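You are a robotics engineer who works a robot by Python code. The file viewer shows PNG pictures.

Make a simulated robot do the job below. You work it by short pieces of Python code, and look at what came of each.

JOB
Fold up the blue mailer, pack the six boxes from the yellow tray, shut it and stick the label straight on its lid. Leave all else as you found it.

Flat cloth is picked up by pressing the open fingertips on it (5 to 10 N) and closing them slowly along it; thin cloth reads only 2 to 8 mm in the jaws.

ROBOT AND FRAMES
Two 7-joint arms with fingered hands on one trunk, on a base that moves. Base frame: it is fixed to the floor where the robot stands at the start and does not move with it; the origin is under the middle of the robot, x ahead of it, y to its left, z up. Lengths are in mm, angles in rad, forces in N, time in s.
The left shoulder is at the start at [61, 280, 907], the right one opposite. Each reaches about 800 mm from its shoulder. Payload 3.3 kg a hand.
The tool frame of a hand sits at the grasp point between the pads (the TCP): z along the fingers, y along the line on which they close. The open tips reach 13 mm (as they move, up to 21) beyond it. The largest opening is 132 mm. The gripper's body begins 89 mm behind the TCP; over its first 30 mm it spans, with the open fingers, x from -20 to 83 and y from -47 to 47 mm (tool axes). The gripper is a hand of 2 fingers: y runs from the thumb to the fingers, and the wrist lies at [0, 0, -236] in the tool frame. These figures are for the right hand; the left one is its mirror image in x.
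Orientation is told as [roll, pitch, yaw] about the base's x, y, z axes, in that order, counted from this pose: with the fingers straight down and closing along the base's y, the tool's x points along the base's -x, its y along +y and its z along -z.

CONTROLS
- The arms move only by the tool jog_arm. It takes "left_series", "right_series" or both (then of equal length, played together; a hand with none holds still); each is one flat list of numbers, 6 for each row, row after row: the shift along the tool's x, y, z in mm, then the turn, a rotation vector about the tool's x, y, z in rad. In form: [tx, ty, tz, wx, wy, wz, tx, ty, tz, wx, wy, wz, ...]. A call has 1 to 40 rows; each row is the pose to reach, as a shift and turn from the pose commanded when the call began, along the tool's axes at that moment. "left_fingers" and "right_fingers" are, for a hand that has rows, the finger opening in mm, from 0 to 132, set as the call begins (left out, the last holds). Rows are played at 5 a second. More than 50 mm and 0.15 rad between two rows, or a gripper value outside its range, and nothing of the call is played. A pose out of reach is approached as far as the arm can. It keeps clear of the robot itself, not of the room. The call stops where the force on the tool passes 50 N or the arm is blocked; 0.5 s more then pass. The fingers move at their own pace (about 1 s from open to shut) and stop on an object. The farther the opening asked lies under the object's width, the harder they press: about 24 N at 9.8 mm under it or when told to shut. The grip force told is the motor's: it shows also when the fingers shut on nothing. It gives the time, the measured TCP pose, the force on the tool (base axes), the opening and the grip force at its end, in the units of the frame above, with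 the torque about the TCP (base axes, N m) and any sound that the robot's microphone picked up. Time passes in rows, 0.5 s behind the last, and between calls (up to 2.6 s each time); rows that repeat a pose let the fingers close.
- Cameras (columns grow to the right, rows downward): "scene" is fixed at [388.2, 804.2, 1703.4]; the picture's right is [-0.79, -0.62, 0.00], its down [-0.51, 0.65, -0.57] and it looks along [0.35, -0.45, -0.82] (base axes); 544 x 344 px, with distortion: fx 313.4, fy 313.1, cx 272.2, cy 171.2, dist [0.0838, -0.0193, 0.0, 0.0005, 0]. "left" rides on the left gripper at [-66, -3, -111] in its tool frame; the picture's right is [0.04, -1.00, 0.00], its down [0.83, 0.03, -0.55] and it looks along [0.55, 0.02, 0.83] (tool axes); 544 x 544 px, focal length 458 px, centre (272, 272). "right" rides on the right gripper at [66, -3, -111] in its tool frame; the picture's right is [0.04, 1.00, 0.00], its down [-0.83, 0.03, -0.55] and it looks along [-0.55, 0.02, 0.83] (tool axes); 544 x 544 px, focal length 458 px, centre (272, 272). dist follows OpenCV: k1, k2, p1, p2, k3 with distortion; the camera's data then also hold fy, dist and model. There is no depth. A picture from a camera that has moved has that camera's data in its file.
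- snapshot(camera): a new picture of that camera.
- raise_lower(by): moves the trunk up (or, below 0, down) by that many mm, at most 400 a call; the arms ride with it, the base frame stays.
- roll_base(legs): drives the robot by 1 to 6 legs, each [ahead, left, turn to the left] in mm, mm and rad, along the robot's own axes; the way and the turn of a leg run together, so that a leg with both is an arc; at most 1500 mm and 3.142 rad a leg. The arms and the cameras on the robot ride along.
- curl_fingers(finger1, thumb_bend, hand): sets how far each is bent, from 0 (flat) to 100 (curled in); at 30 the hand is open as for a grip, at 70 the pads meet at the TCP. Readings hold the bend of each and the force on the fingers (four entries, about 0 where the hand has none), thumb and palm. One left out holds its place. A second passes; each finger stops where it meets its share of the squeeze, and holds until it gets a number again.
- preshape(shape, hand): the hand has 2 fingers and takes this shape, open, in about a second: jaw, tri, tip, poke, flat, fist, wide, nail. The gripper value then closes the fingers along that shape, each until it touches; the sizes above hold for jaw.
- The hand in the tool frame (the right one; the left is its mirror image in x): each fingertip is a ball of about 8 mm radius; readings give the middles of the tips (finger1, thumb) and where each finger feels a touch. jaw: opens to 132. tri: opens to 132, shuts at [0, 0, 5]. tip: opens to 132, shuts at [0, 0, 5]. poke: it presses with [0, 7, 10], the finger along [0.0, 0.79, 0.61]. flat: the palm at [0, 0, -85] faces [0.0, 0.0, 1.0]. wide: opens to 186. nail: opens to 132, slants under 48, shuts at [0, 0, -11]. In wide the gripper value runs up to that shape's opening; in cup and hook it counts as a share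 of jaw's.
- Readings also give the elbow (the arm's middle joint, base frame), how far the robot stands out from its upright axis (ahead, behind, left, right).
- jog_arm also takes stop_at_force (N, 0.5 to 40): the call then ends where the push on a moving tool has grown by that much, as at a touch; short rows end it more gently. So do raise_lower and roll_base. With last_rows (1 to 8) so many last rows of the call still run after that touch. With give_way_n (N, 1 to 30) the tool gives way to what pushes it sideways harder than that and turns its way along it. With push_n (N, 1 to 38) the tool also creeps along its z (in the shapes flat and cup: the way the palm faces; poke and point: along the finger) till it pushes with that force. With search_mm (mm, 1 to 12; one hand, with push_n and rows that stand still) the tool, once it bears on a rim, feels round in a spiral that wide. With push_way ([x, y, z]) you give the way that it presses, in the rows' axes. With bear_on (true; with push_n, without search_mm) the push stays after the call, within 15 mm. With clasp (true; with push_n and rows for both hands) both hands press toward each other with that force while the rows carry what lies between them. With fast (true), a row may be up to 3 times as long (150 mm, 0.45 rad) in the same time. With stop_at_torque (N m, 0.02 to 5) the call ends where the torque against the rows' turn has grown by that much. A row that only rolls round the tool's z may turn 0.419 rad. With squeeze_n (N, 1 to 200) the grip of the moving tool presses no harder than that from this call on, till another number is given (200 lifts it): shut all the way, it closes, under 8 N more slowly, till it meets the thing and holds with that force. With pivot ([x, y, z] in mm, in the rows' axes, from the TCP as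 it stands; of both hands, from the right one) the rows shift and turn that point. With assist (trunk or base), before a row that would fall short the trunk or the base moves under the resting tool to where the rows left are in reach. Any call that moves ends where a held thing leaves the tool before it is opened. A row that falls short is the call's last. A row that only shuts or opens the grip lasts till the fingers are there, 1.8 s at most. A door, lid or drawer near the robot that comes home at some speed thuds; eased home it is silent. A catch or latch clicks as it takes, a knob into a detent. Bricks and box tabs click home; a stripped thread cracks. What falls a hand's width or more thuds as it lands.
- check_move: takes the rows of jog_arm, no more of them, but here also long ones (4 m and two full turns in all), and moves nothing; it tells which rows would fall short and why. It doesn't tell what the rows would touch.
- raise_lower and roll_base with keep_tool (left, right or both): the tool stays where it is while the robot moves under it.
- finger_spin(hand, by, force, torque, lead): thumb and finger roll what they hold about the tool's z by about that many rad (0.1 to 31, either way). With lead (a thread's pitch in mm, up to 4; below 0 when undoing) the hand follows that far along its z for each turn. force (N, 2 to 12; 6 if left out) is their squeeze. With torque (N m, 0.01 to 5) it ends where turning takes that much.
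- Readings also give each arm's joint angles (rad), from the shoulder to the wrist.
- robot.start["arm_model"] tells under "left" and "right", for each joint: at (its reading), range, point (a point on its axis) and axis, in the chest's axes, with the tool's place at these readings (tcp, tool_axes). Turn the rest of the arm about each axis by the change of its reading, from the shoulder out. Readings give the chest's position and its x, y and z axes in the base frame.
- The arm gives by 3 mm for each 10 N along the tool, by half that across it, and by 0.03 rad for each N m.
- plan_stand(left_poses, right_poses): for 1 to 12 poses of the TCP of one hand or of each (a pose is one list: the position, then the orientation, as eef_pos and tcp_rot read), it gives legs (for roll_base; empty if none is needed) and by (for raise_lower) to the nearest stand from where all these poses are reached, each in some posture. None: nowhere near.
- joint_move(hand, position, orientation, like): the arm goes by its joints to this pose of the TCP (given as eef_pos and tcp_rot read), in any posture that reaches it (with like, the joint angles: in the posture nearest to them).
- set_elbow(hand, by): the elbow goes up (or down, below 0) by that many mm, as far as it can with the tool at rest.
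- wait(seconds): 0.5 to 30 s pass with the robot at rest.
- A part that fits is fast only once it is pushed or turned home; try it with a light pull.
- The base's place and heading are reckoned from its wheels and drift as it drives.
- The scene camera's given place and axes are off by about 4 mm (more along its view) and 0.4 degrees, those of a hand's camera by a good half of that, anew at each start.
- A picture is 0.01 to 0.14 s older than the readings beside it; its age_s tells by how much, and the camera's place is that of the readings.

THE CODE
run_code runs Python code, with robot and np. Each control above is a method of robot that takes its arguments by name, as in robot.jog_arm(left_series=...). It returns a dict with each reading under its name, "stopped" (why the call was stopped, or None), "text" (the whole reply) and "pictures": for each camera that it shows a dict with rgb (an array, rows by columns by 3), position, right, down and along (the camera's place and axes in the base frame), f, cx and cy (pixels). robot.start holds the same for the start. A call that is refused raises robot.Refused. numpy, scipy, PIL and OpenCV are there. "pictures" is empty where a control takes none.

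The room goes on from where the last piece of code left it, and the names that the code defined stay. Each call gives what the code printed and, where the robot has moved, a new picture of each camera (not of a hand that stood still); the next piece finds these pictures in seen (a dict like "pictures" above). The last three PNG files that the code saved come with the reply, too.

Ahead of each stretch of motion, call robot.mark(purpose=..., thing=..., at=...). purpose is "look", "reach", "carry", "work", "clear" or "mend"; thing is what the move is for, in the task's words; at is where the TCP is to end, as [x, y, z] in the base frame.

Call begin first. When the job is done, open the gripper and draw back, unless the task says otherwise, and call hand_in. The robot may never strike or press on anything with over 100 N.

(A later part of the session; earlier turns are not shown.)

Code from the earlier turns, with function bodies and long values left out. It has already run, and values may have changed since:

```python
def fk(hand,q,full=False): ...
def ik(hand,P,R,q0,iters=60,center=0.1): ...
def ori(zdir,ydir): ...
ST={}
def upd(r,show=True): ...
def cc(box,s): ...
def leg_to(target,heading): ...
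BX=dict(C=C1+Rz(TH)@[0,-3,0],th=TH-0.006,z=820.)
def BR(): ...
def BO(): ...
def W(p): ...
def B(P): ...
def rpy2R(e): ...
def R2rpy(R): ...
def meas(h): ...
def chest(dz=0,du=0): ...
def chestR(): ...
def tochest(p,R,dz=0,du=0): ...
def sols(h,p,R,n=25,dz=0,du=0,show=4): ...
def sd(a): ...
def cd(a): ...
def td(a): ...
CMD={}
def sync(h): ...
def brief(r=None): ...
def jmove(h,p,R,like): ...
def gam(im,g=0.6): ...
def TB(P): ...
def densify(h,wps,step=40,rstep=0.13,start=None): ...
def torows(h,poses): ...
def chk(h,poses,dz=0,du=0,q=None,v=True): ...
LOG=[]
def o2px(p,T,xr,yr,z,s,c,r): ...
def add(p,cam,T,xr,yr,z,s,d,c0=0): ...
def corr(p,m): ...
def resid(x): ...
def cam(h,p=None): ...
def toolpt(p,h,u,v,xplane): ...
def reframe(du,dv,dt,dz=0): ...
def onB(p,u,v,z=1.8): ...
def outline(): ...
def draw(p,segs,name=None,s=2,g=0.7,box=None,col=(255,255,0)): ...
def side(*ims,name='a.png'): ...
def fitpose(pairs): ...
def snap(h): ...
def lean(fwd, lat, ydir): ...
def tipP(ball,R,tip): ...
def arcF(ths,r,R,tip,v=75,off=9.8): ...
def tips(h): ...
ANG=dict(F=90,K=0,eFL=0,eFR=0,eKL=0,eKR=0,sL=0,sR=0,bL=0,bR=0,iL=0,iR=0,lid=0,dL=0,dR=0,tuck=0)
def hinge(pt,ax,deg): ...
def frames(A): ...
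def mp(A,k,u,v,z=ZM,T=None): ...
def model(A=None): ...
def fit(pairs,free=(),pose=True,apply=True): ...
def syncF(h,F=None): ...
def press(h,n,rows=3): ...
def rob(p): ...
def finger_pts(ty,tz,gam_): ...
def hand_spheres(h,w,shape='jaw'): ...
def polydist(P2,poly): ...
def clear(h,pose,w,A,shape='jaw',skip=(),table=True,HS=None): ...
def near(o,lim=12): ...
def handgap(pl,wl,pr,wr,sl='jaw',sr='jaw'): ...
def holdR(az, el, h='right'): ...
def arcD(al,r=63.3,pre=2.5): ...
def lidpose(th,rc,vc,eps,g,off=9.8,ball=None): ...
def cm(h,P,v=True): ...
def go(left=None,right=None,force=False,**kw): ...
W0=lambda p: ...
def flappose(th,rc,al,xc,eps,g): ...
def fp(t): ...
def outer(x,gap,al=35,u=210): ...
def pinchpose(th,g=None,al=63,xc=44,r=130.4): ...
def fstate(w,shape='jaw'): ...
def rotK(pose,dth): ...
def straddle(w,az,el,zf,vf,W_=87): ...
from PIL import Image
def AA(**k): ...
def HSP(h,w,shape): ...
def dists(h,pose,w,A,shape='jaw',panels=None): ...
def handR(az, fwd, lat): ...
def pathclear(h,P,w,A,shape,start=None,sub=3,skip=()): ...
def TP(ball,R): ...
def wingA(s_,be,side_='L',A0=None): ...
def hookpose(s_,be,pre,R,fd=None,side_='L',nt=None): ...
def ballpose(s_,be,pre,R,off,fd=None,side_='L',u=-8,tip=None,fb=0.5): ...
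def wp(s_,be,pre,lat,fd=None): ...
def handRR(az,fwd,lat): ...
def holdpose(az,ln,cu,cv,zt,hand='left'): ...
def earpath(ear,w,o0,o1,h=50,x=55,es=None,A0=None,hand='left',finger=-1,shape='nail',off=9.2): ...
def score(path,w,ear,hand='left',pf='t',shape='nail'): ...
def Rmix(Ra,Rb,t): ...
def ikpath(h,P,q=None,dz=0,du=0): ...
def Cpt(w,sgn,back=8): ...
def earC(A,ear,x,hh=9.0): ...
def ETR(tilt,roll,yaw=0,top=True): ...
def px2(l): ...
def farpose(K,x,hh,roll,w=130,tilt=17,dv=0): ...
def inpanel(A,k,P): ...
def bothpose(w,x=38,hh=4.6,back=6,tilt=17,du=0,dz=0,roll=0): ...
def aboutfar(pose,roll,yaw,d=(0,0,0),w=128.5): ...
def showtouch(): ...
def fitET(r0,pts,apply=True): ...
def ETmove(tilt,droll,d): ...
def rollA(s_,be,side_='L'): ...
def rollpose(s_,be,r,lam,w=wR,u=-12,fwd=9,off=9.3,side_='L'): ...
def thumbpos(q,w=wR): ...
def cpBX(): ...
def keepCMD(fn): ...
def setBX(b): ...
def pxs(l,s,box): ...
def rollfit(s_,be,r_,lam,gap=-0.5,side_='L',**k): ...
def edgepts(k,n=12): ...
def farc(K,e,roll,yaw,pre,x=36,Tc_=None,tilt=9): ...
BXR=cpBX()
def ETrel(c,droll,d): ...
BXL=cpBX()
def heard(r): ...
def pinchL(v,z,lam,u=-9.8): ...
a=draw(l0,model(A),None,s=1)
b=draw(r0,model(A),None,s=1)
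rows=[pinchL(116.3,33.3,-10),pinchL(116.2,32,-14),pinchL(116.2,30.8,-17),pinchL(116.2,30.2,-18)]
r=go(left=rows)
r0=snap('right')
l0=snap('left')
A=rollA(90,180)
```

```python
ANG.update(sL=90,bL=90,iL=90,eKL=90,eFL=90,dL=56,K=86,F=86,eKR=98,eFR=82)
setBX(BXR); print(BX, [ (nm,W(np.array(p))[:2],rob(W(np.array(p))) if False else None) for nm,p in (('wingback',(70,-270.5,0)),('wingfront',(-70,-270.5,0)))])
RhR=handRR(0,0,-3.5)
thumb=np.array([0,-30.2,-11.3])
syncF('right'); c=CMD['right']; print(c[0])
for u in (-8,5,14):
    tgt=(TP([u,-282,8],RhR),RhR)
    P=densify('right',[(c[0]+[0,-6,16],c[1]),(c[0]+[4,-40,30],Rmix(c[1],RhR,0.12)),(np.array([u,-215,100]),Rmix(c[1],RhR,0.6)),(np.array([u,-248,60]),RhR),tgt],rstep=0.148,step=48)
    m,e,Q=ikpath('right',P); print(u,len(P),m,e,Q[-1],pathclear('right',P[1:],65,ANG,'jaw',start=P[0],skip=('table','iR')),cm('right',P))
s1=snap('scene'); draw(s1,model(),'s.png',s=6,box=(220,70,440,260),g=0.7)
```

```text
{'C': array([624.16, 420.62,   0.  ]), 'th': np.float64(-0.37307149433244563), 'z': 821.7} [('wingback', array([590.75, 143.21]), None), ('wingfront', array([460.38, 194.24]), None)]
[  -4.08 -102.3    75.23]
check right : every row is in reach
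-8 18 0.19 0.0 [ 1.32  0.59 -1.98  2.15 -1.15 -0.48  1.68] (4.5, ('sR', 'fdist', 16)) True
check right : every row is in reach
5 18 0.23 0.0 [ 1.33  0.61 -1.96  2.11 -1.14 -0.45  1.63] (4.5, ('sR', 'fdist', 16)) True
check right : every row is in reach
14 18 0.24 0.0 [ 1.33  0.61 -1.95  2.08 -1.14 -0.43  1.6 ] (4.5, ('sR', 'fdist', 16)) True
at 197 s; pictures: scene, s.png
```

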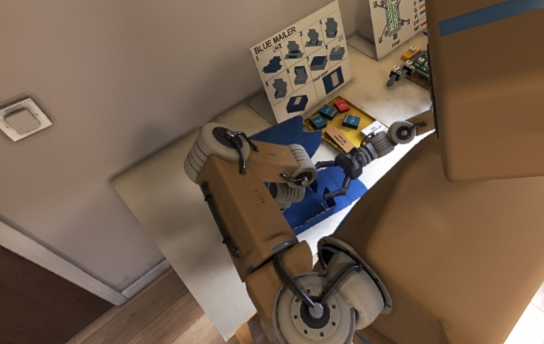

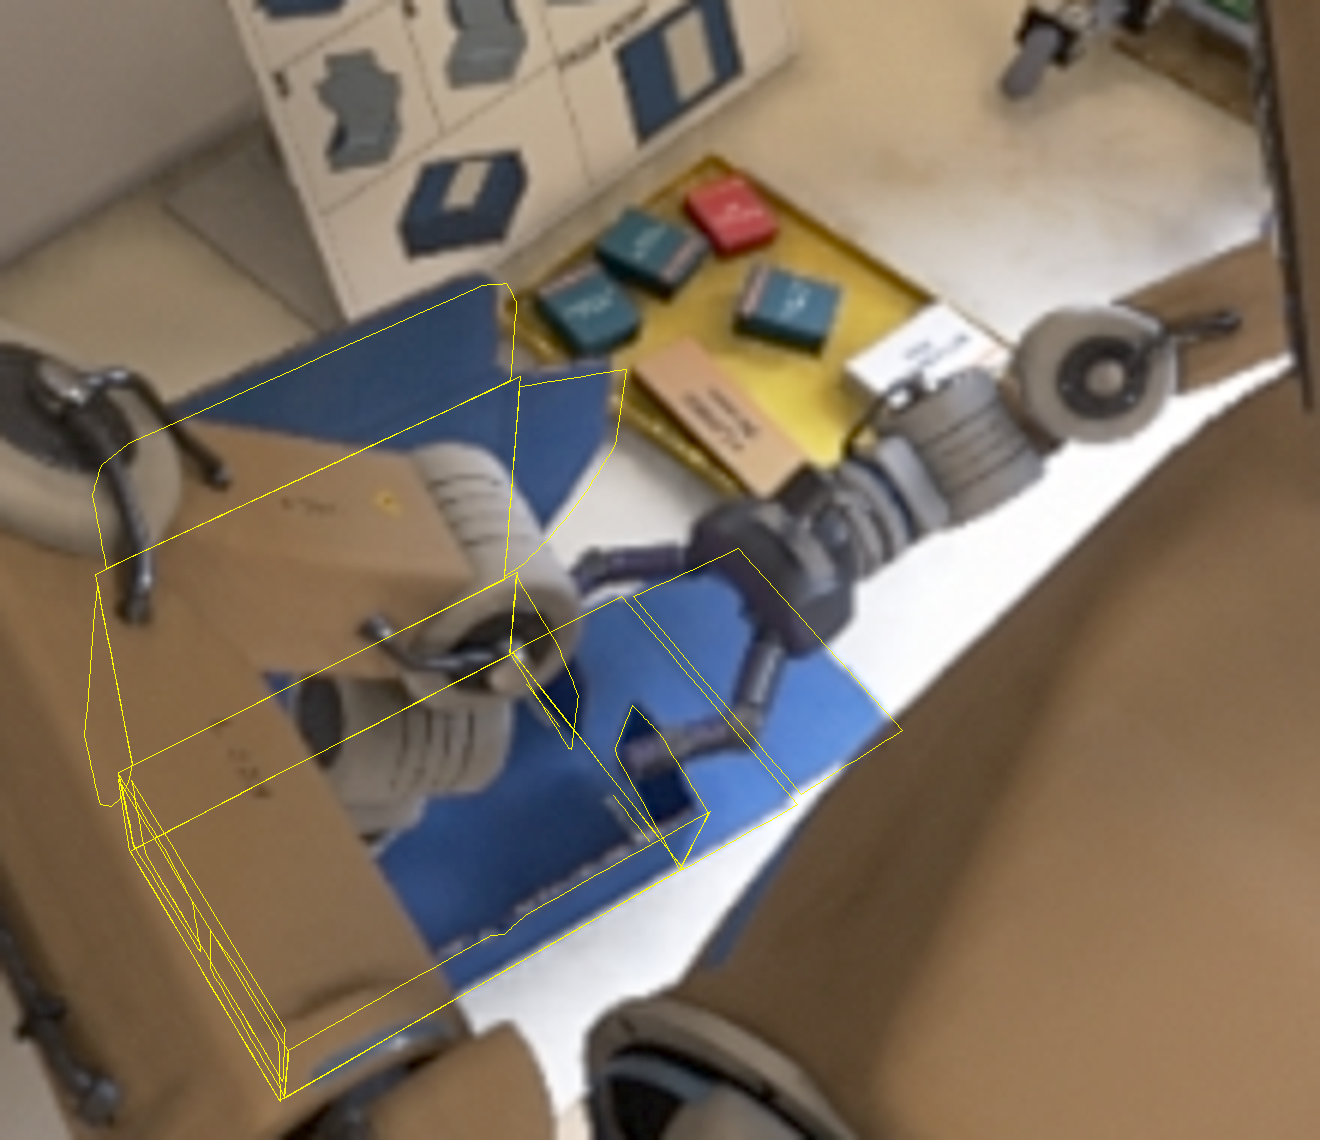

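```python
names=['upd','brief','meas','tips','sync','syncF','setBX','W','B','BR','handR','handRR','Rmix','TP','densify','go','press','chk','ikpath','snap','draw','AA','model','fit','pathclear','ballpose','wp','rollpose','rollfit','pinchL','heard','hookpose','thumbpos','wingA','rollA','keepCMD','reframe','handgap','clear','near','tri','onB','onz','proj','px2']
sc=snap('scene'); cl=snap('left'); cr=snap('right')
draw(sc,model(),'s.png',s=3,box=(120,40,460,300))
side(draw(cl,model(),s=1),draw(cr,model(),s=1))
Image.fromarray(sc['rgb']).resize((1632,1032),Image.BICUBIC).save('full.png')
```

```text
at 197 s; pictures: s.png, a.png, full.png
```

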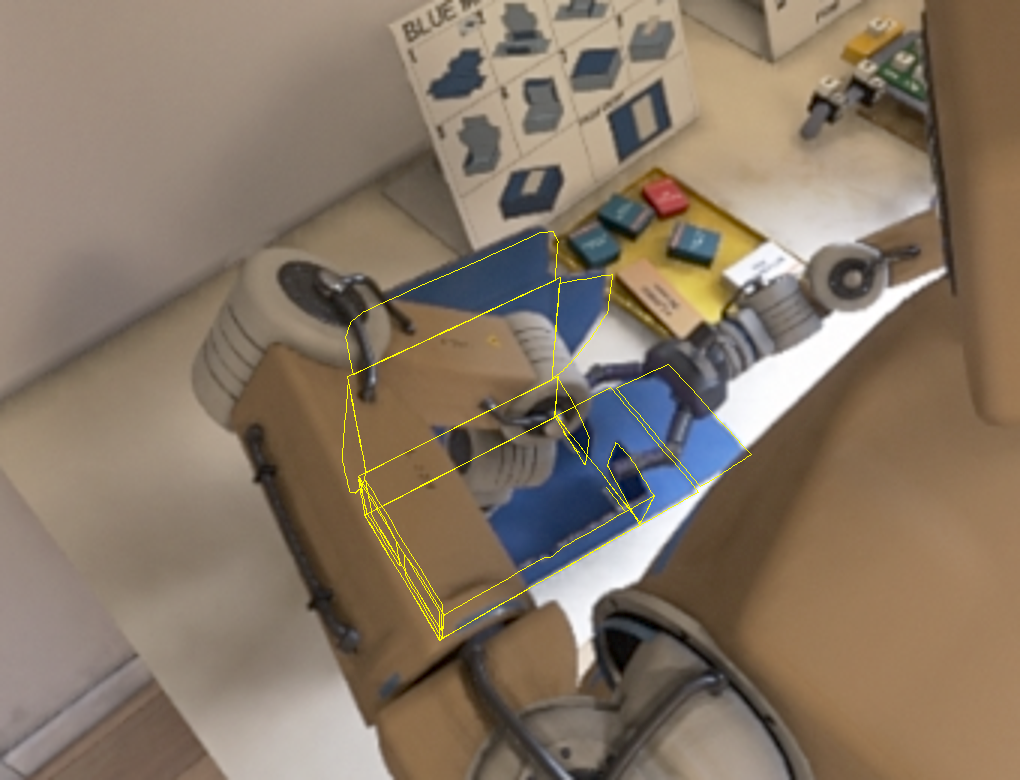

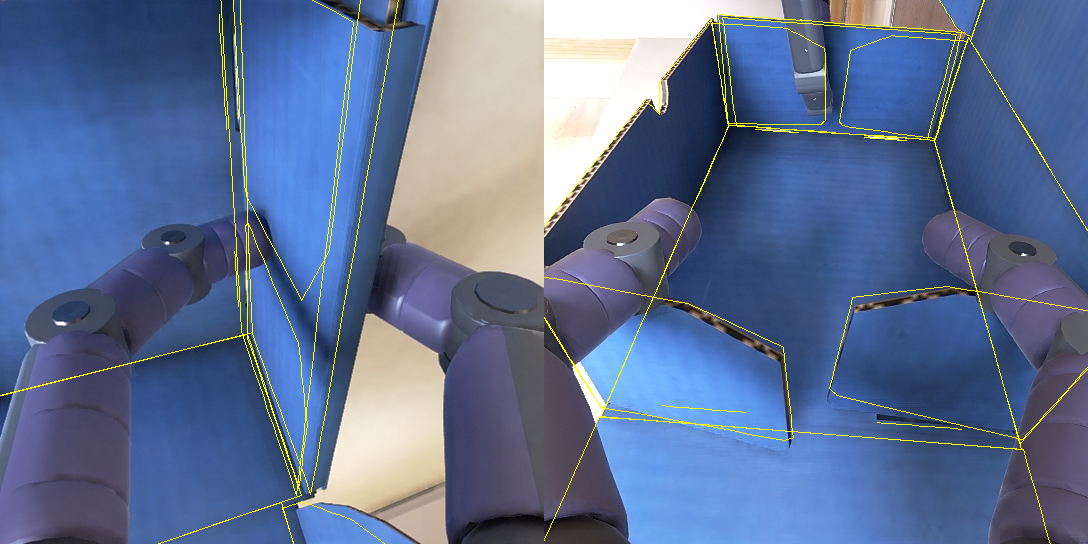

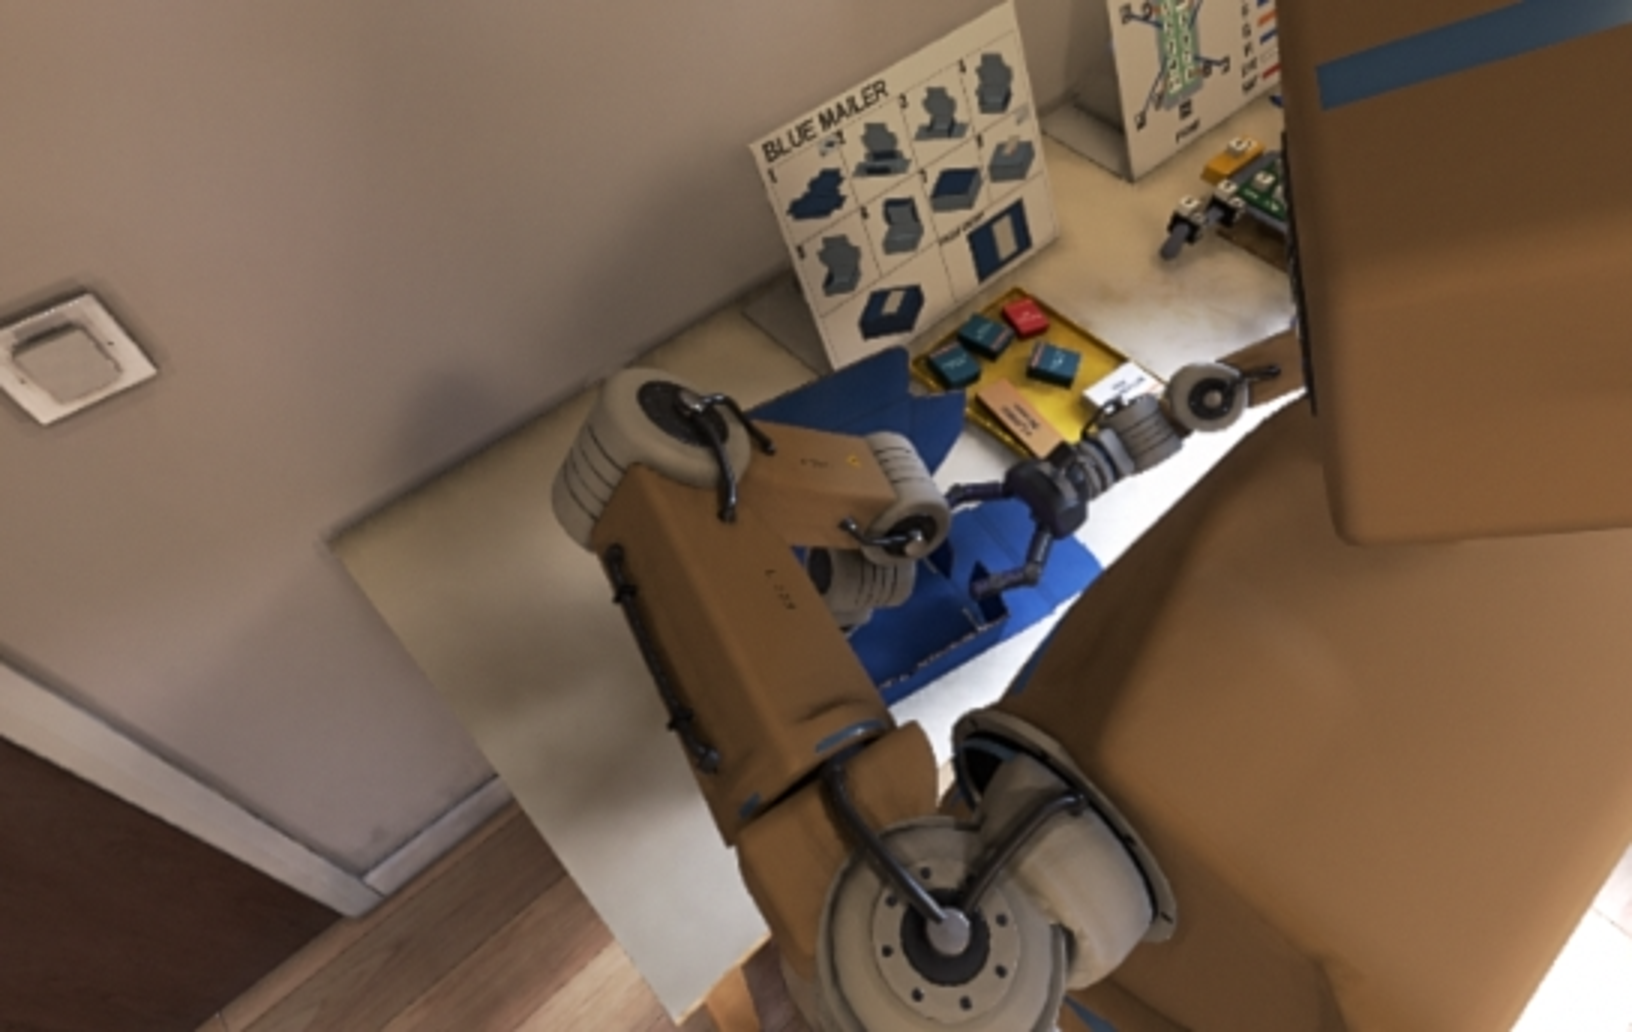

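```python
brief()
c,Rc=CMD['right']; print(c)
RhR=handRR(0,0,-3.5); uR=-5
tgt=TP([uR,-284,60],RhR); print(tgt)
wps=[(c+[0,-6,16],Rc,16),(c+[4,-40,30],Rmix(Rc,RhR,.12)),(np.array([uR,-215,100.]),Rmix(Rc,RhR,.6)),(tgt,RhR)]
P=densify('right',wps,step=45,rstep=0.145)
print(len(P)); cm('right',P); print(ikpath('right',P)[:2])
print(pathclear('right',P[1:],66,ANG,'jaw',start=P[0]))
for k in ('ST',): print(ST['right_gripper_width'],ST['right_shape'])
# tray corner in box frame
print(B([591,143,822]))
```

```text
left  p [ -8.55 118.52  35.1 ] z [0.18, 0.3, -0.94] y [0.05, -0.95, -0.3] F [-2.67 -1.69 14.9 ] w 12.2 g 23.7 ff [25.8, 0.0, 0.0, 0.0, 24.3, 0.0]
      q [1.61, -0.16, -2.2, 1.87, -1.3, -0.26, 1.86] tips [[-0.2, 7.7, 0.7], [0.4, -10.5, 3.7]] jaw [71.0, 67.0]
right p [  -4.06 -102.55   76.1 ] z [-0.05, 0.99, -0.16] y [1.0, 0.05, 0.01] F [ 0.05 -0.41  5.6 ] w 64.7 g 0.3 ff [2.5, 0.1, 0.1, 0.1, 2.0, 0.1]
      q [0.43, 0.89, -1.34, 1.78, -0.12, 0.47, 2.09] tips [[0.4, 39.5, 4.5], [-0.4, -40.6, 5.6]] jaw [50.0, 51.0]
[  -4.08 -102.3    75.23]
[  -5.   -253.17   50.56]
17
check right : every row is in reach
(0.21, 0.0)
(6.8, ('eFR', 'tmid', 0))
64.7 jaw
[  70.31 -270.61    0.3 ]
at 197 s; pictures: scene
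```

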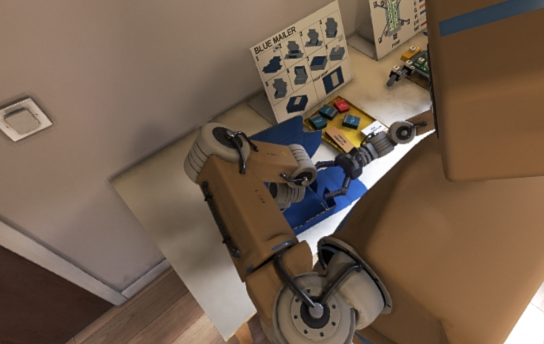

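```python
robot.mark(purpose='reach',thing='right side wall of the blue mailer',at=W(TP([uR,-282,8],RhR)).tolist())
r=go(right=P,squeeze_n=200)
sc=snap('scene'); cl=snap('left'); cr=snap('right')
draw(sc,model(),'s.png',s=4,box=(230,70,420,260))
side(draw(cl,model(),s=1),draw(cr,model(),s=1))
```

```text
left  p [ -8.55 117.98  33.8 ] z [0.18, 0.3, -0.94] y [0.05, -0.95, -0.3] F [-1.76 -1.55 13.7 ] w 12.9 g 24.4 ff [25.9, 0.0, 0.0, 0.2, 24.5, 0.1]
      q [1.63, -0.17, -2.22, 1.87, -1.28, -0.25, 1.87] tips [[-0.2, 7.7, 0.7], [0.1, -11.5, 4.1]] jaw [71.0, 67.0]
right p [  -3.87 -253.68   52.5 ] z [0.0, 0.06, -1.0] y [-0.0, 1.0, 0.06] F [-0.2   0.24  0.  ] w 65.9 g 0.0 ff [0.0, 0.0, 0.0, 0.0, 0.0, 0.0]
      q [1.42, 0.63, -1.84, 2.32, -1.32, -0.37, 1.85] tips [[0.6, 41.1, 5.6], [-0.1, -42.2, 4.5]] jaw [50.0, 50.0]
t 200.8 stopped None ['left_touch: [[-1.3, 4.5, 6.0], [0.3, -6.4, 2.5]]', "right joints allow a turn about the tool's z of: [1.047, -4.712]"]
at 201 s; pictures: scene, right, s.png, a.png
```

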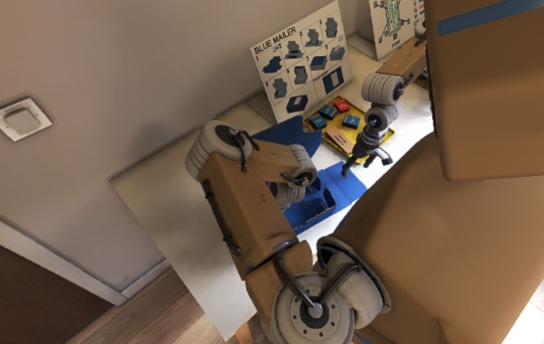

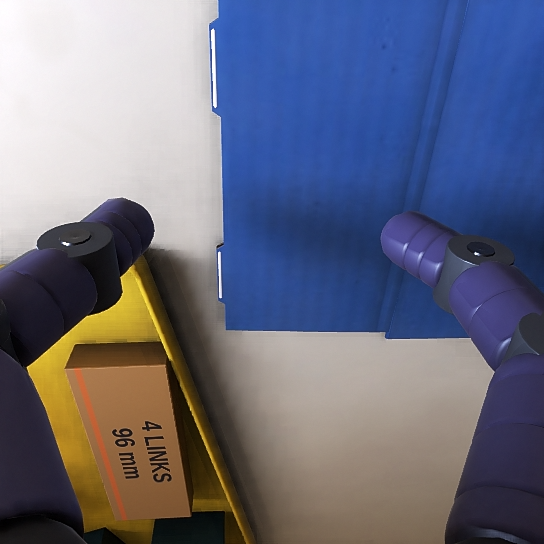

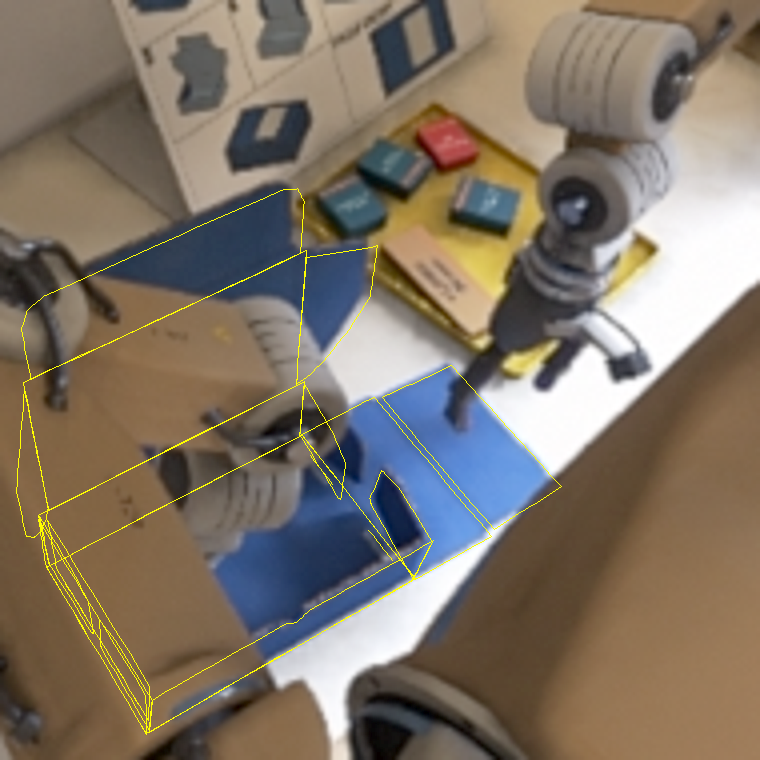

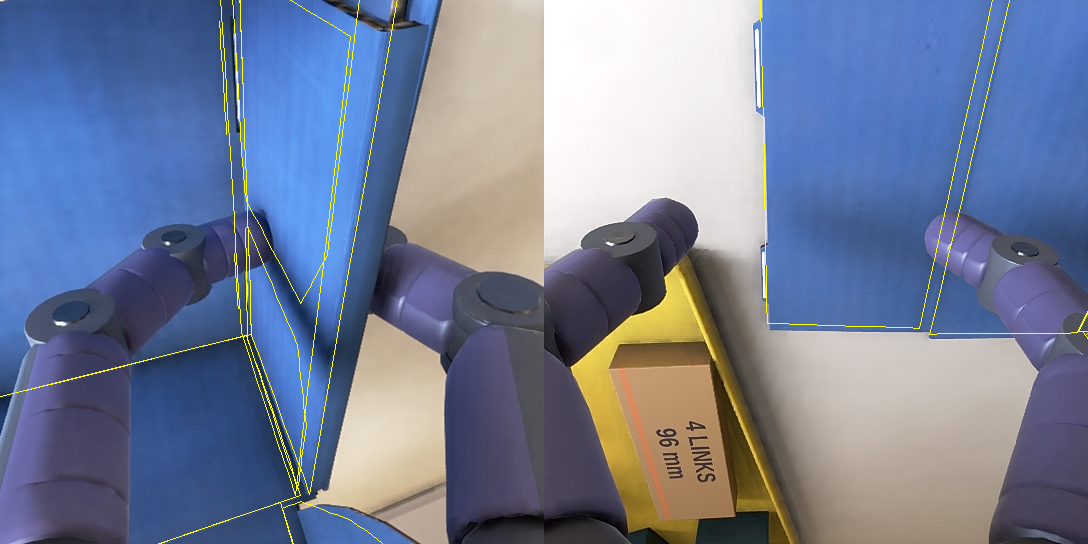

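```python
for nm,(x,y,z) in dict(wingcorner=(226,330,1.8),edge1=(219,5,1.8),edge2=(222,180,1.8),outer=(386,338,1.8),tray=(140,252,15),tray2=(250,540,15),tray3=(0,266,15)).items():
    print(nm,onB(cr,x,y,z))
draw(sc,[],'s.png',s=10,box=(290,150,380,230),g=.55)
draw(sc,model(AA(F=82,K=84,eFR=78,eKR=80)),'s2.png',s=10,box=(290,150,380,230),g=.55)
draw(cr,[],'a.png',s=3,box=(100,0,400,360))
```

```text
wingcorner [  73.3  -269.33    1.8 ]
edge1 [ -55.59 -269.85    1.8 ]
edge2 [   0.4  -269.91    1.8 ]
outer [  79.   -193.41    1.8 ]
tray [  23.68 -299.99   15.  ]
tray2 [ 237.5  -255.86   15.  ]
tray3 [  30.06 -351.34   15.  ]
at 201 s; pictures: s.png, s2.png, a.png
```

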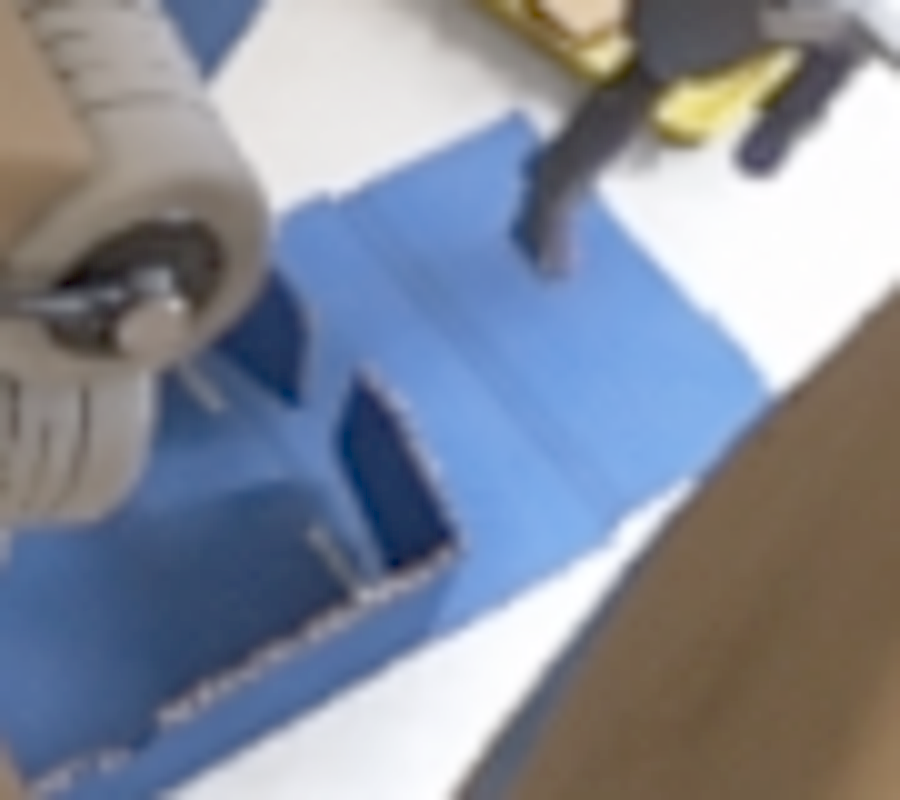

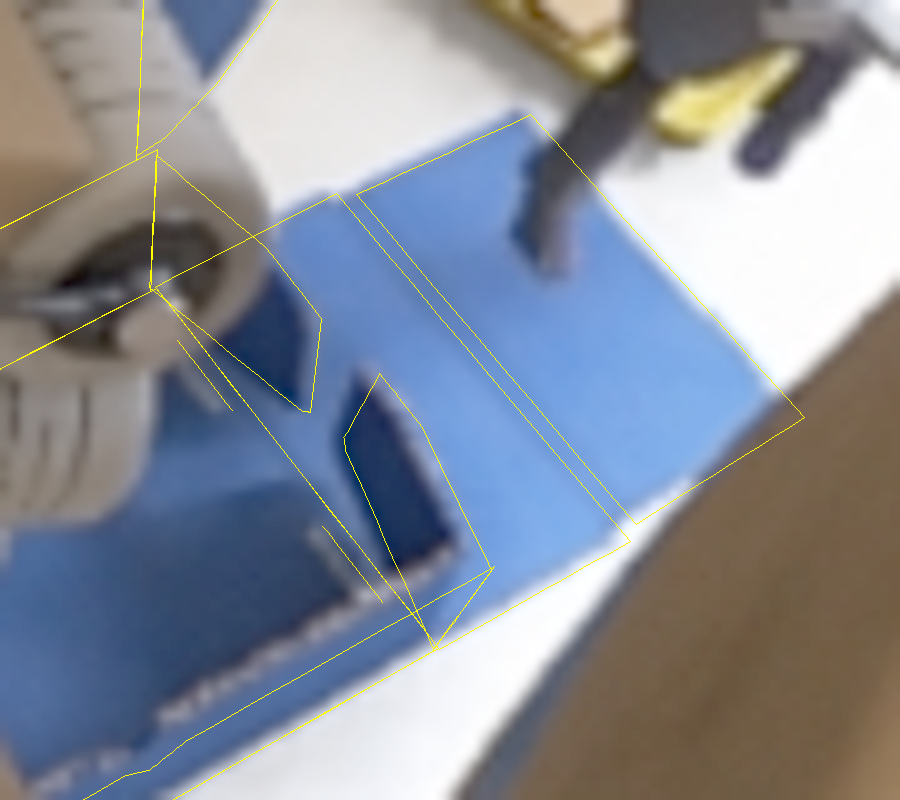

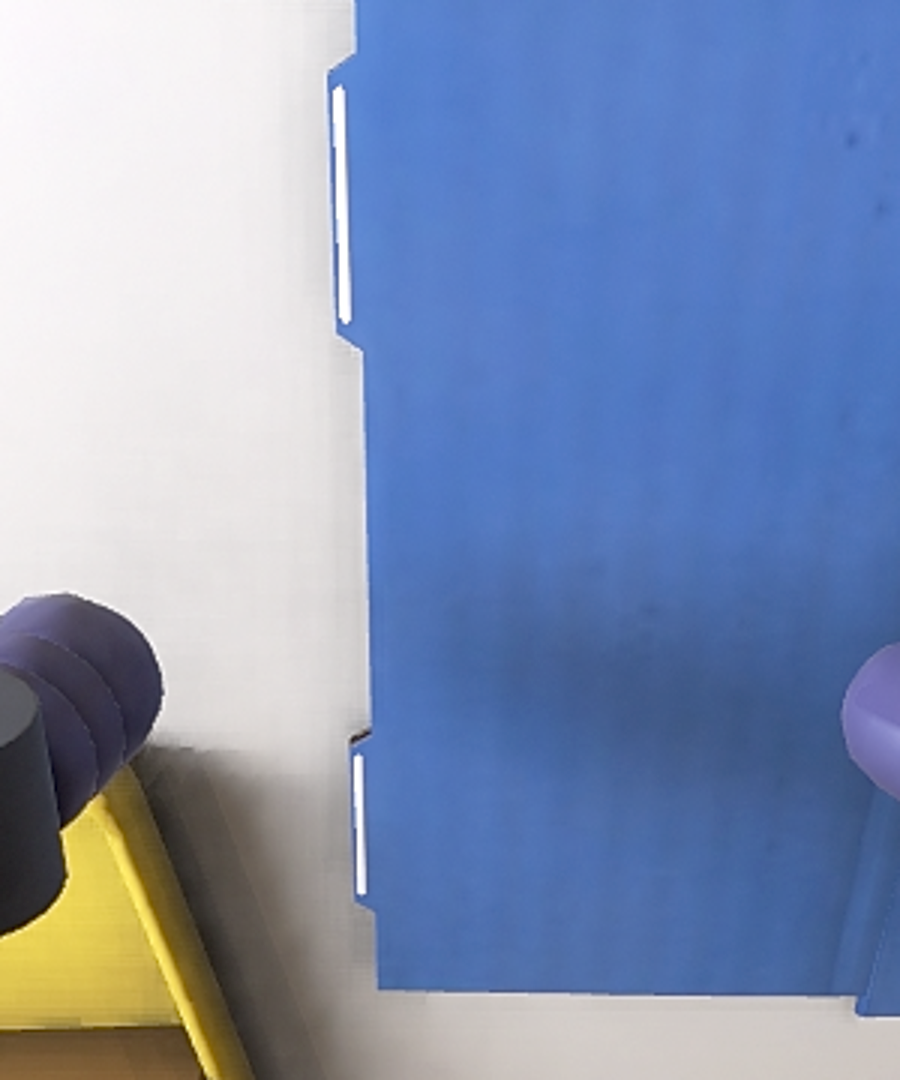

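```python
cur=cpBX(); setBX(BXL)
for i,r in enumerate(LOG):
    if 120<r['time_s']<196:
        p=B(r['left_eef_pos']); R=BR().T@rpy2R(r['left_tcp_rot']); F=BR().T@np.array(r['left_force'])
        t=[p+R@np.array(x) for x in r['left_fingertips']]
        print(i,r['time_s'],r['left_shape'],'w %.0f'%r['left_gripper_width'],'thumb',np.round(t[1],1),'lat %.1f'%np.degrees(np.arctan2(R[1,2],-R[2,2])),'F',np.round(F,1),'ff',r['left_finger forces'][0],r['left_finger forces'][4],r.get('left_touch'),r['stopped'] and r['stopped'][:30])
setBX(cur)
```

```text
42 120.4 nail w 42 thumb [ 15.1 320.3   8.3] lat -3.3 F [-0.3 -0.2  0.2] ff 0.1 0.0 None None
43 122.7 nail w 44 thumb [ 14.9 315.6   6.6] lat -3.1 F [0.8 4.  3.2] ff 0.1 5.0 [None, [0.6, -27.0, -4.5]] None
44 124.3 nail w 47 thumb [ 15.  315.4  18.8] lat -2.8 F [1.3 8.  0.3] ff 0.0 8.3 [None, [-0.5, -27.6, -2.3]] None
45 126.4 nail w 43 thumb [ 11.9 258.  116.1] lat -3.2 F [ 1.  -0.8  0.6] ff 0.1 0.0 None None
46 127.6 nail w 43 thumb [  6.  318.3  13.1] lat -3.1 F [-0.4 -0.1  0.2] ff 0.0 0.0 None None
47 128.6 nail w 48 thumb [  7.9 318.    6.7] lat -4.2 F [0.8 2.4 1.3] ff 0.0 2.9 [None, [0.0, -27.5, -7.0]] None
48 130.4 nail w 43 thumb [  5.9 297.5  54.4] lat -4.0 F [-0.8  6.2  3.6] ff 0.1 9.2 [None, [0.5, -26.7, -5.2]] None
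49 132.2 nail w 43 thumb [  4.7 251.9 116. ] lat -16.7 F [0.1 1.4 0.1] ff 0.1 1.5 [None, [0.6, -24.8, -4.2]] None
50 134.2 nail w 47 thumb [ -2.4  97.8 126.8] lat -5.0 F [-0.1  1.9  1.4] ff 0.0 1.8 [None, [-0.7, -25.1, -1.3]] None
51 135.3 nail w 43 thumb [  4.9  99.4 172.3] lat -4.0 F [0.  0.2 0.1] ff 0.0 0.0 None None
52 137.0 nail w 89 thumb [ 48.7 118.2  12.7] lat -7.2 F [-0.3  0.2 -1.4] ff 0.0 0.0 None None
53 138.1 nail w 87 thumb [ 48.9 117.5  11. ] lat -7.5 F [-2.4  3.6 30.2] ff 17.5 13.1 [[-5.2, 54.4, 13.4], [-4.9, -59.4, 11.9]] None
54 140.4 nail w 90 thumb [ 48.  117.3  11.2] lat -7.7 F [-4.7  4.  33.2] ff 20.2 13.1 [[-4.7, 55.9, 14.3], [-5.0, -59.5, 13.3]] None
55 141.5 nail w 89 thumb [ 49.1 117.    9.8] lat -7.5 F [-4.5  4.5 34.4] ff 19.3 14.6 [[-4.5, 55.3, 12.7], [-5.0, -58.6, 13.2]] None
56 144.2 nail w 89 thumb [ 49.2 117.5  10.7] lat -7.8 F [-3.   3.3 31.4] ff 18.6 13.6 [[-5.3, 56.1, 14.0], [-4.8, -58.8, 13.2]] None
57 147.3 nail w 90 thumb [ 49.3 117.5  10.8] lat -7.7 F [-4.3  4.1 35.2] ff 20.9 14.7 [[-4.5, 56.4, 14.7], [-5.0, -59.0, 12.3]] None
58 148.4 nail w 91 thumb [ 49.3 117.5  10.9] lat -7.7 F [-2.5  4.9 31.7] ff 19.8 12.0 [[-5.4, 55.8, 13.9], [-4.7, -58.9, 13.1]] None
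59 151.4 nail w 90 thumb [ 50.1 116.9  10.5] lat -7.6 F [-3.8  3.  34.2] ff 19.0 15.6 [[-4.6, 57.0, 13.5], [-5.3, -58.6, 12.9]] None
60 153.1 nail w 90 thumb [ 49.8 116.7  10.4] lat -7.9 F [-2.5  4.2 33.9] ff 21.1 13.1 [[-4.5, 56.6, 13.8], [-5.0, -60.0, 12.8]] None
61 156.3 nail w 90 thumb [ 50.3 116.9  10.6] lat -7.8 F [-1.5  5.3 33.9] ff 21.1 12.7 [[-5.1, 55.8, 13.3], [-4.9, -58.9, 13.6]] None
62 158.8 nail w 90 thumb [ 50.3 116.9  10.6] lat -7.6 F [-2.6  4.1 33. ] ff 20.0 13.2 [[-4.7, 55.8, 13.3], [-4.8, -59.3, 13.3]] None
63 159.8 nail w 91 thumb [ 50.2 116.8  10.6] lat -7.9 F [-1.4  5.  34.9] ff 22.9 11.5 [[-5.6, 55.7, 13.6], [-4.8, -59.0, 13.2]] None
64 160.9 nail w 87 thumb [ 50.  117.2   9.7] lat -7.5 F [-2.5  1.9 32.8] ff 18.7 14.8 [[-5.2, 55.9, 12.8], [-4.7, -60.0, 12.0]] None
65 161.8 nail w 87 thumb [ 50.2 117.3   9.3] lat -7.5 F [-3.6  3.2 31.3] ff 18.0 14.1 [[-4.7, 55.9, 11.7], [-4.2, -59.3, 11.4]] None
66 164.6 nail w 87 thumb [ 50.2 117.2   9.2] lat -7.5 F [-2.2  2.4 30.9] ff 18.1 13.5 [[-4.7, 56.2, 11.5], [-4.7, -59.6, 11.9]] None
67 168.7 nail w 87 thumb [ 50.3 117.2   9.2] lat -7.6 F [-2.   4.1 31.8] ff 18.3 13.1 [[-4.6, 56.6, 11.8], [-4.7, -58.6, 12.0]] None
68 172.4 nail w 89 thumb [ -0.1 301.  151.1] lat -22.4 F [-0.5  0.5  0. ] ff 0.0 0.1 None None
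69 175.4 jaw w 38 thumb [  6.3 328.3  50.8] lat -34.0 F [0.4 0.5 0.4] ff 0.0 0.1 None None
70 178.1 jaw w 43 thumb [ -1.2 180.   85. ] lat -28.6 F [-0.4  5.5  5. ] ff 7.0 0.1 [[-2.1, 34.5, 10.3], None] None
71 180.5 jaw w 44 thumb [ -0.8 181.2  85.4] lat -28.2 F [-0.9  2.   0.7] ff 1.6 0.1 [[-0.3, 50.7, -6.4], None] None
72 181.8 jaw w 43 thumb [ -0.4 180.9  85.1] lat -28.2 F [0.8 0.1 0.2] ff 0.5 0.1 [[-0.2, 51.0, -4.7], None] None
73 184.3 jaw w 43 thumb [ -6.  139.8  87.6] lat -27.9 F [-0.1  2.   1.9] ff 3.1 0.1 [[-5.2, 27.9, 13.9], None] None
74 186.0 jaw w 44 thumb [ -5.8 139.9  87.2] lat -27.9 F [0.1 1.3 1.2] ff 2.4 0.0 [[-5.3, 31.1, 15.3], None] None
75 187.4 jaw w 44 thumb [ -6.2 130.3  67.6] lat -21.8 F [-0.2  1.1  2.2] ff 2.3 0.1 [[-4.9, 30.8, 15.6], None] None
76 188.8 jaw w 44 thumb [ -9.6 126.5  44.9] lat -7.6 F [-0.5 -0.7  2.1] ff 1.9 0.1 [[-4.8, 28.8, 13.6], None] None
77 190.1 jaw w 30 thumb [ -9.6 126.4  34.2] lat -3.0 F [-0.3 -0.2 -0.8] ff 2.4 2.1 [[-1.0, 17.0, 6.7], [-0.7, -14.1, 3.7]] stopped in row 5 (left hand): 
78 192.1 jaw w 21 thumb [ -9.5 127.3  32.1] lat -0.5 F [-1.4 -5.2  7.8] ff 16.8 9.9 [[0.1, 13.8, 4.7], [0.2, -8.3, 4.4]] None
79 194.4 jaw w 13 thumb [ -9.5 127.2  32.4] lat -11.8 F [ 0.2 -0.2  0. ] ff 6.6 7.2 [[0.0, 6.5, 1.8], [-0.1, -4.4, 3.9]] None
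80 195.9 jaw w 12 thumb [-10.4 126.1  33.9] lat 7.1 F [-2.  -0.1  5.6] ff 21.1 20.8 [[0.3, 4.9, 2.4], [-0.5, -4.6, 2.7]] None
at 201 s; pictures: none, as the robot has not moved
```

```python
setBX(BXR); reframe(2.5,0.6,0); BXR=cpBX()
ANG.update(F=89,K=86,eFR=76,eKR=78)
def gslant(w): return fstate(w,'jaw')[2]
def ballT(w,f): return np.array([0,(1 if f=='i' else -1)*(w/2+8.3),5.])
def nailT(w,f):
    a=gslant(w)-28; s=1 if f=='i' else -1
    return ballT(w,f)+10*np.array([0,-s*sd(a),cd(a)])
def backpose(f,s_,be,r_,lam,fwd,w,u=-5,gap=0.,side_='R'):
    R=handRR(0,fwd,-lam); A=wingA(s_,be,side_)
    p0=mp(A,'iR',u,-(199.2+r_),z=0); n=mp(A,'iR',u,-(199.2+r_),z=-1)-p0
    off=max(8.2,-n@(R@(nailT(w,f)-ballT(w,f)))+5.2*abs(n@R[:,0]))+gap
    return (p0+n*off-R@ballT(w,f),R)
def edgepose(be,pre,lam,fwd,w,u=-5,fb=.35,dz=0):
    R=handRR(0,fwd,-lam); A=AA(sR=0,bR=be*fb,iR=be*(1-fb))
    e=mp(A,'iR',u,-270.5,z=0.3+dz)+pre*np.array([0,cd(.7*be),-sd(.7*be)])
    return (e-R@nailT(w,'t'),R)
wN=30
print(robot.start['arm_model']['right']['range'])
for fwd in (0,-4,-8):
    seq=[edgepose(0,-8,23,0,wN),edgepose(38,4.6,23,0,wN)]+[backpose('t',s,b,r_,l,fwd,wN) for s,b,r_,l in[(0,18,58,26),(20,24,56,32),(45,26,54,40),(70,28,50,47),(90,32,46,52),(90,46,34,54),(90,46,18,54)]]
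    P=densify('right',seq); print(fwd,ikpath('right',P)[:2],[ikpath('right',densify('right',seq[:k+1]))[2][-1][3].round(2) for k in range(len(seq))])
# left hold
setBX(BXL)
for fw,la,v in((11,5,42),(8,5,42),(11,4,45),(11,6,48)):
    RL=handR(0,fw,la); pL=np.array([-9,v,12.])-RL@ballT(90,'i')
    PL=densify('left',[(pL,RL)],step=12)
    print(fw,la,v,pL,near(clear('left',(pL,RL),90,ANG),25),ikpath('left',PL)[:2])
setBX(BXR)
```

```text
[[-1.15192, 2.96706], [-0.40143, 2.56563], [-2.56563, 2.56563], [0.03491, 2.51327], [-1.46608, 1.46608], [-2.00713, 2.00713], [-3.00197, 3.00197]]
0 (0.1, 0.0) [np.float64(2.23), np.float64(2.35), np.float64(2.23), np.float64(2.35), np.float64(2.42), np.float64(2.41), np.float64(2.34), np.float64(2.29), np.float64(2.27)]
-4 (0.15, 0.0) [np.float64(2.23), np.float64(2.35), np.float64(2.17), np.float64(2.29), np.float64(2.37), np.float64(2.36), np.float64(2.3), np.float64(2.25), np.float64(2.23)]
-8 (0.16, 0.0) [np.float64(2.23), np.float64(2.35), np.float64(2.11), np.float64(2.23), np.float64(2.31), np.float64(2.31), np.float64(2.25), np.float64(2.21), np.float64(2.2)]
11 5 42 [-10.82  94.68  21.37] {'base': (2.2, 'ftip'), 'table': (4.0, 'ftip'), 'sL': (9.9, 'tprox'), 'iL': (14.4, 'tprox'), 'eFL': (17.0, 'tprox')} (0.23, 0.0)
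8 5 42 [-10.33  94.67  21.49] {'base': (2.2, 'ftip'), 'table': (4.0, 'ftip'), 'sL': (10.3, 'tprox'), 'iL': (14.7, 'tprox'), 'eFL': (18.4, 'tprox')} (0.24, 0.0)
11 4 45 [-10.65  97.83  20.48] {'base': (2.2, 'ftip'), 'table': (4.0, 'ftip'), 'sL': (12.5, 'tprox'), 'iL': (16.7, 'tprox'), 'eFL': (19.1, 'tprox')} (0.24, 0.0)
11 6 48 [-10.99 100.51  22.25] {'base': (2.2, 'ftip'), 'table': (4.0, 'ftip'), 'sL': (14.5, 'tprox'), 'iL': (18.8, 'tprox'), 'eFL': (21.3, 'tprox')} (0.23, 0.0)
at 201 s; pictures: none, as the robot has not moved
```

```python
def inL(fn):
    cur=cpBX(); setBX(BXL); P=fn(); Pw=[(W(p),BR()@R) for p,R in P]; setBX(cur); return [(B(p),BR().T@R) for p,R in Pw]
syncF('left')
def lp():
    p,R=meas('left'); RL=handR(0,9,5); f=lambda z: np.array([-9,44,z])-RL@ballT(90,'i')
    P=[(p+[0,0,1],R)]+densify('left',[(f(17),RL)],step=15,rstep=.09,start=(p+[0,0,1],R))+[(f(12),RL),(f(8.5),RL),(f(5.5),RL)]
    print([near(clear('left',q,90,ANG),8) for q in P[:-2]])
    return P
PL=inL(lp)
p1,R1=edgepose(0,-8,23,0,wN)
PR=densify('right',[(p1+[0,0,14],R1),(p1+[0,0,3],R1,6)],step=20,rstep=.1)
print(len(PL),len(PR),p1)
robot.mark(purpose='reach',thing='right side wall of the blue mailer (left hand holds the base down)',at=W(p1).tolist())
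r=go(left=PL,right=PR,lf=90,rf=wN)
sc=snap('scene'); cl=snap('left'); cr=snap('right')
side(draw(cl,model(),s=1),draw(cr,model(),s=1))
```

```text
[{'base': (4.4, 'ftip'), 'table': (6.2, 'ftip')}, {'base': (5.3, 'ftip'), 'table': (7.1, 'ftip')}, {'base': (6.2, 'ftip')}, {'base': (7.2, 'ftip')}, {'base': (2.2, 'ftip'), 'table': (4.0, 'ftip')}]
7 6 [  -5.   -264.75   22.19]
left  p [-13.57  99.96  19.  ] z [0.16, 0.07, -0.98] y [0.02, -1.0, -0.07] F [-0.48  0.67 13.3 ] w 86.6 g 0.0 ff [13.5, 0.0, 0.0, 0.0, 0.0, 0.0]
      q [1.59, 0.04, -2.2, 1.94, -1.06, -0.36, 1.66] tips [[-0.6, 52.2, 5.0], [0.9, -54.3, 4.7]] jaw [44.0, 43.0]
right p [  -4.13 -265.75   25.5 ] z [0.0, 0.4, -0.92] y [-0.0, 0.92, 0.4] F [-0.03  0.63  0.4 ] w 30.2 g 0.1 ff [0.0, 0.1, 0.0, 0.1, 0.1, 0.0]
      q [1.16, 1.11, -1.82, 2.25, -0.76, -0.37, 1.07] tips [[0.1, 23.7, 5.4], [-0.1, -23.1, 4.8]] jaw [61.0, 61.0]
t 202.7 stopped None ['left_touch: [[-4.4, 53.7, 12.6], -]', "left joints allow a turn about the tool's z of: [4.712, -1.396]", "right joints allow a turn about the tool's z of: [1.92, -4.014]"]
at 203 s; pictures: scene, right, left, a.png
```

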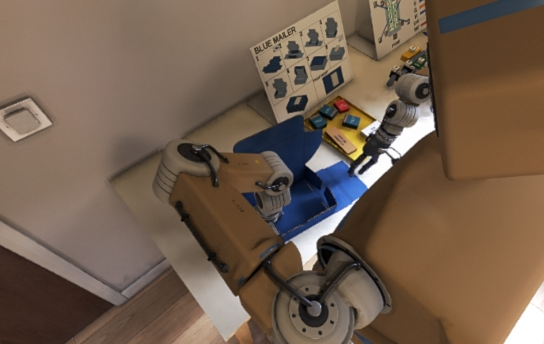

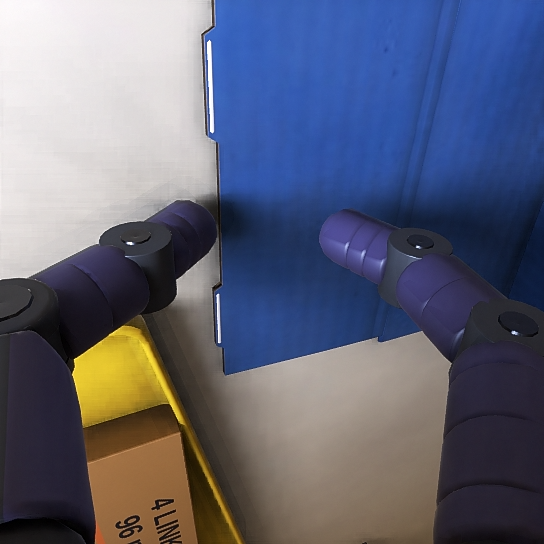

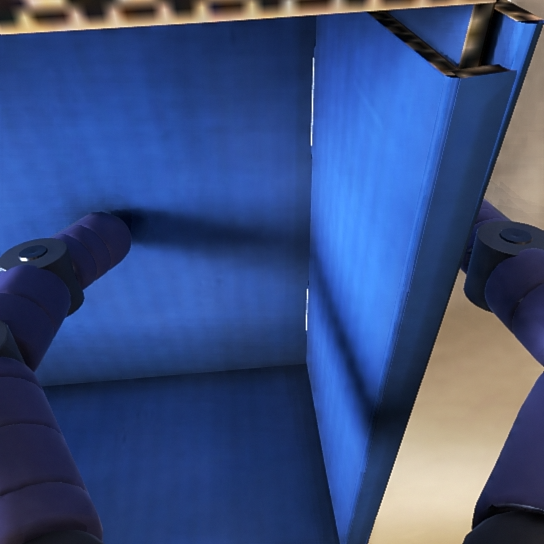

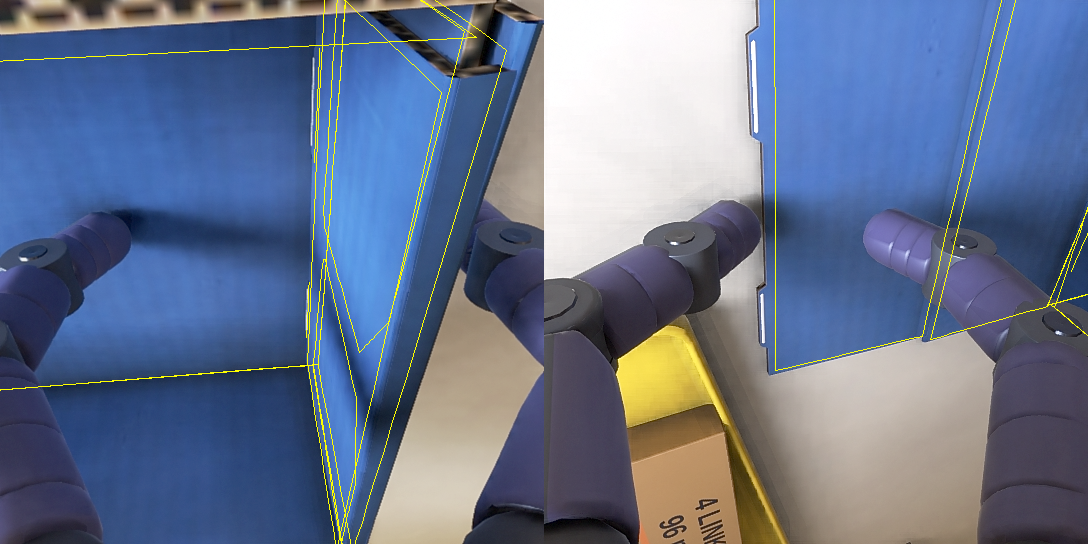

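```python
for nm,(x,y,z) in dict(wingcorner=(225.5,374.5,1.8),edge1=(215,10,1.8),edge2=(219.5,200,1.8),outer=(378,341.5,1.8),tray=(140,313,15)).items():
    print(nm,onB(cr,x,y,z))
p,R=meas('right'); print('thumb',tips('right')[1],'nail',p+R@nailT(wN,'t'))
draw(cr,[],'a.png',s=4,box=(130,130,410,400))
draw(sc,model(),'s.png',s=6,box=(230,100,380,240),g=.55)
```

```text
wingcorner [  70.37 -273.35    1.8 ]
edge1 [ -56.48 -274.87    1.8 ]
edge2 [  -5.84 -274.57    1.8 ]
outer [  76.06 -199.36    1.8 ]
tray [  20.48 -303.61   15.  ]
thumb [  -3.94 -285.06   11.95] nail [  -4.01 -279.38    3.53]
at 203 s; pictures: a.png, s.png
```

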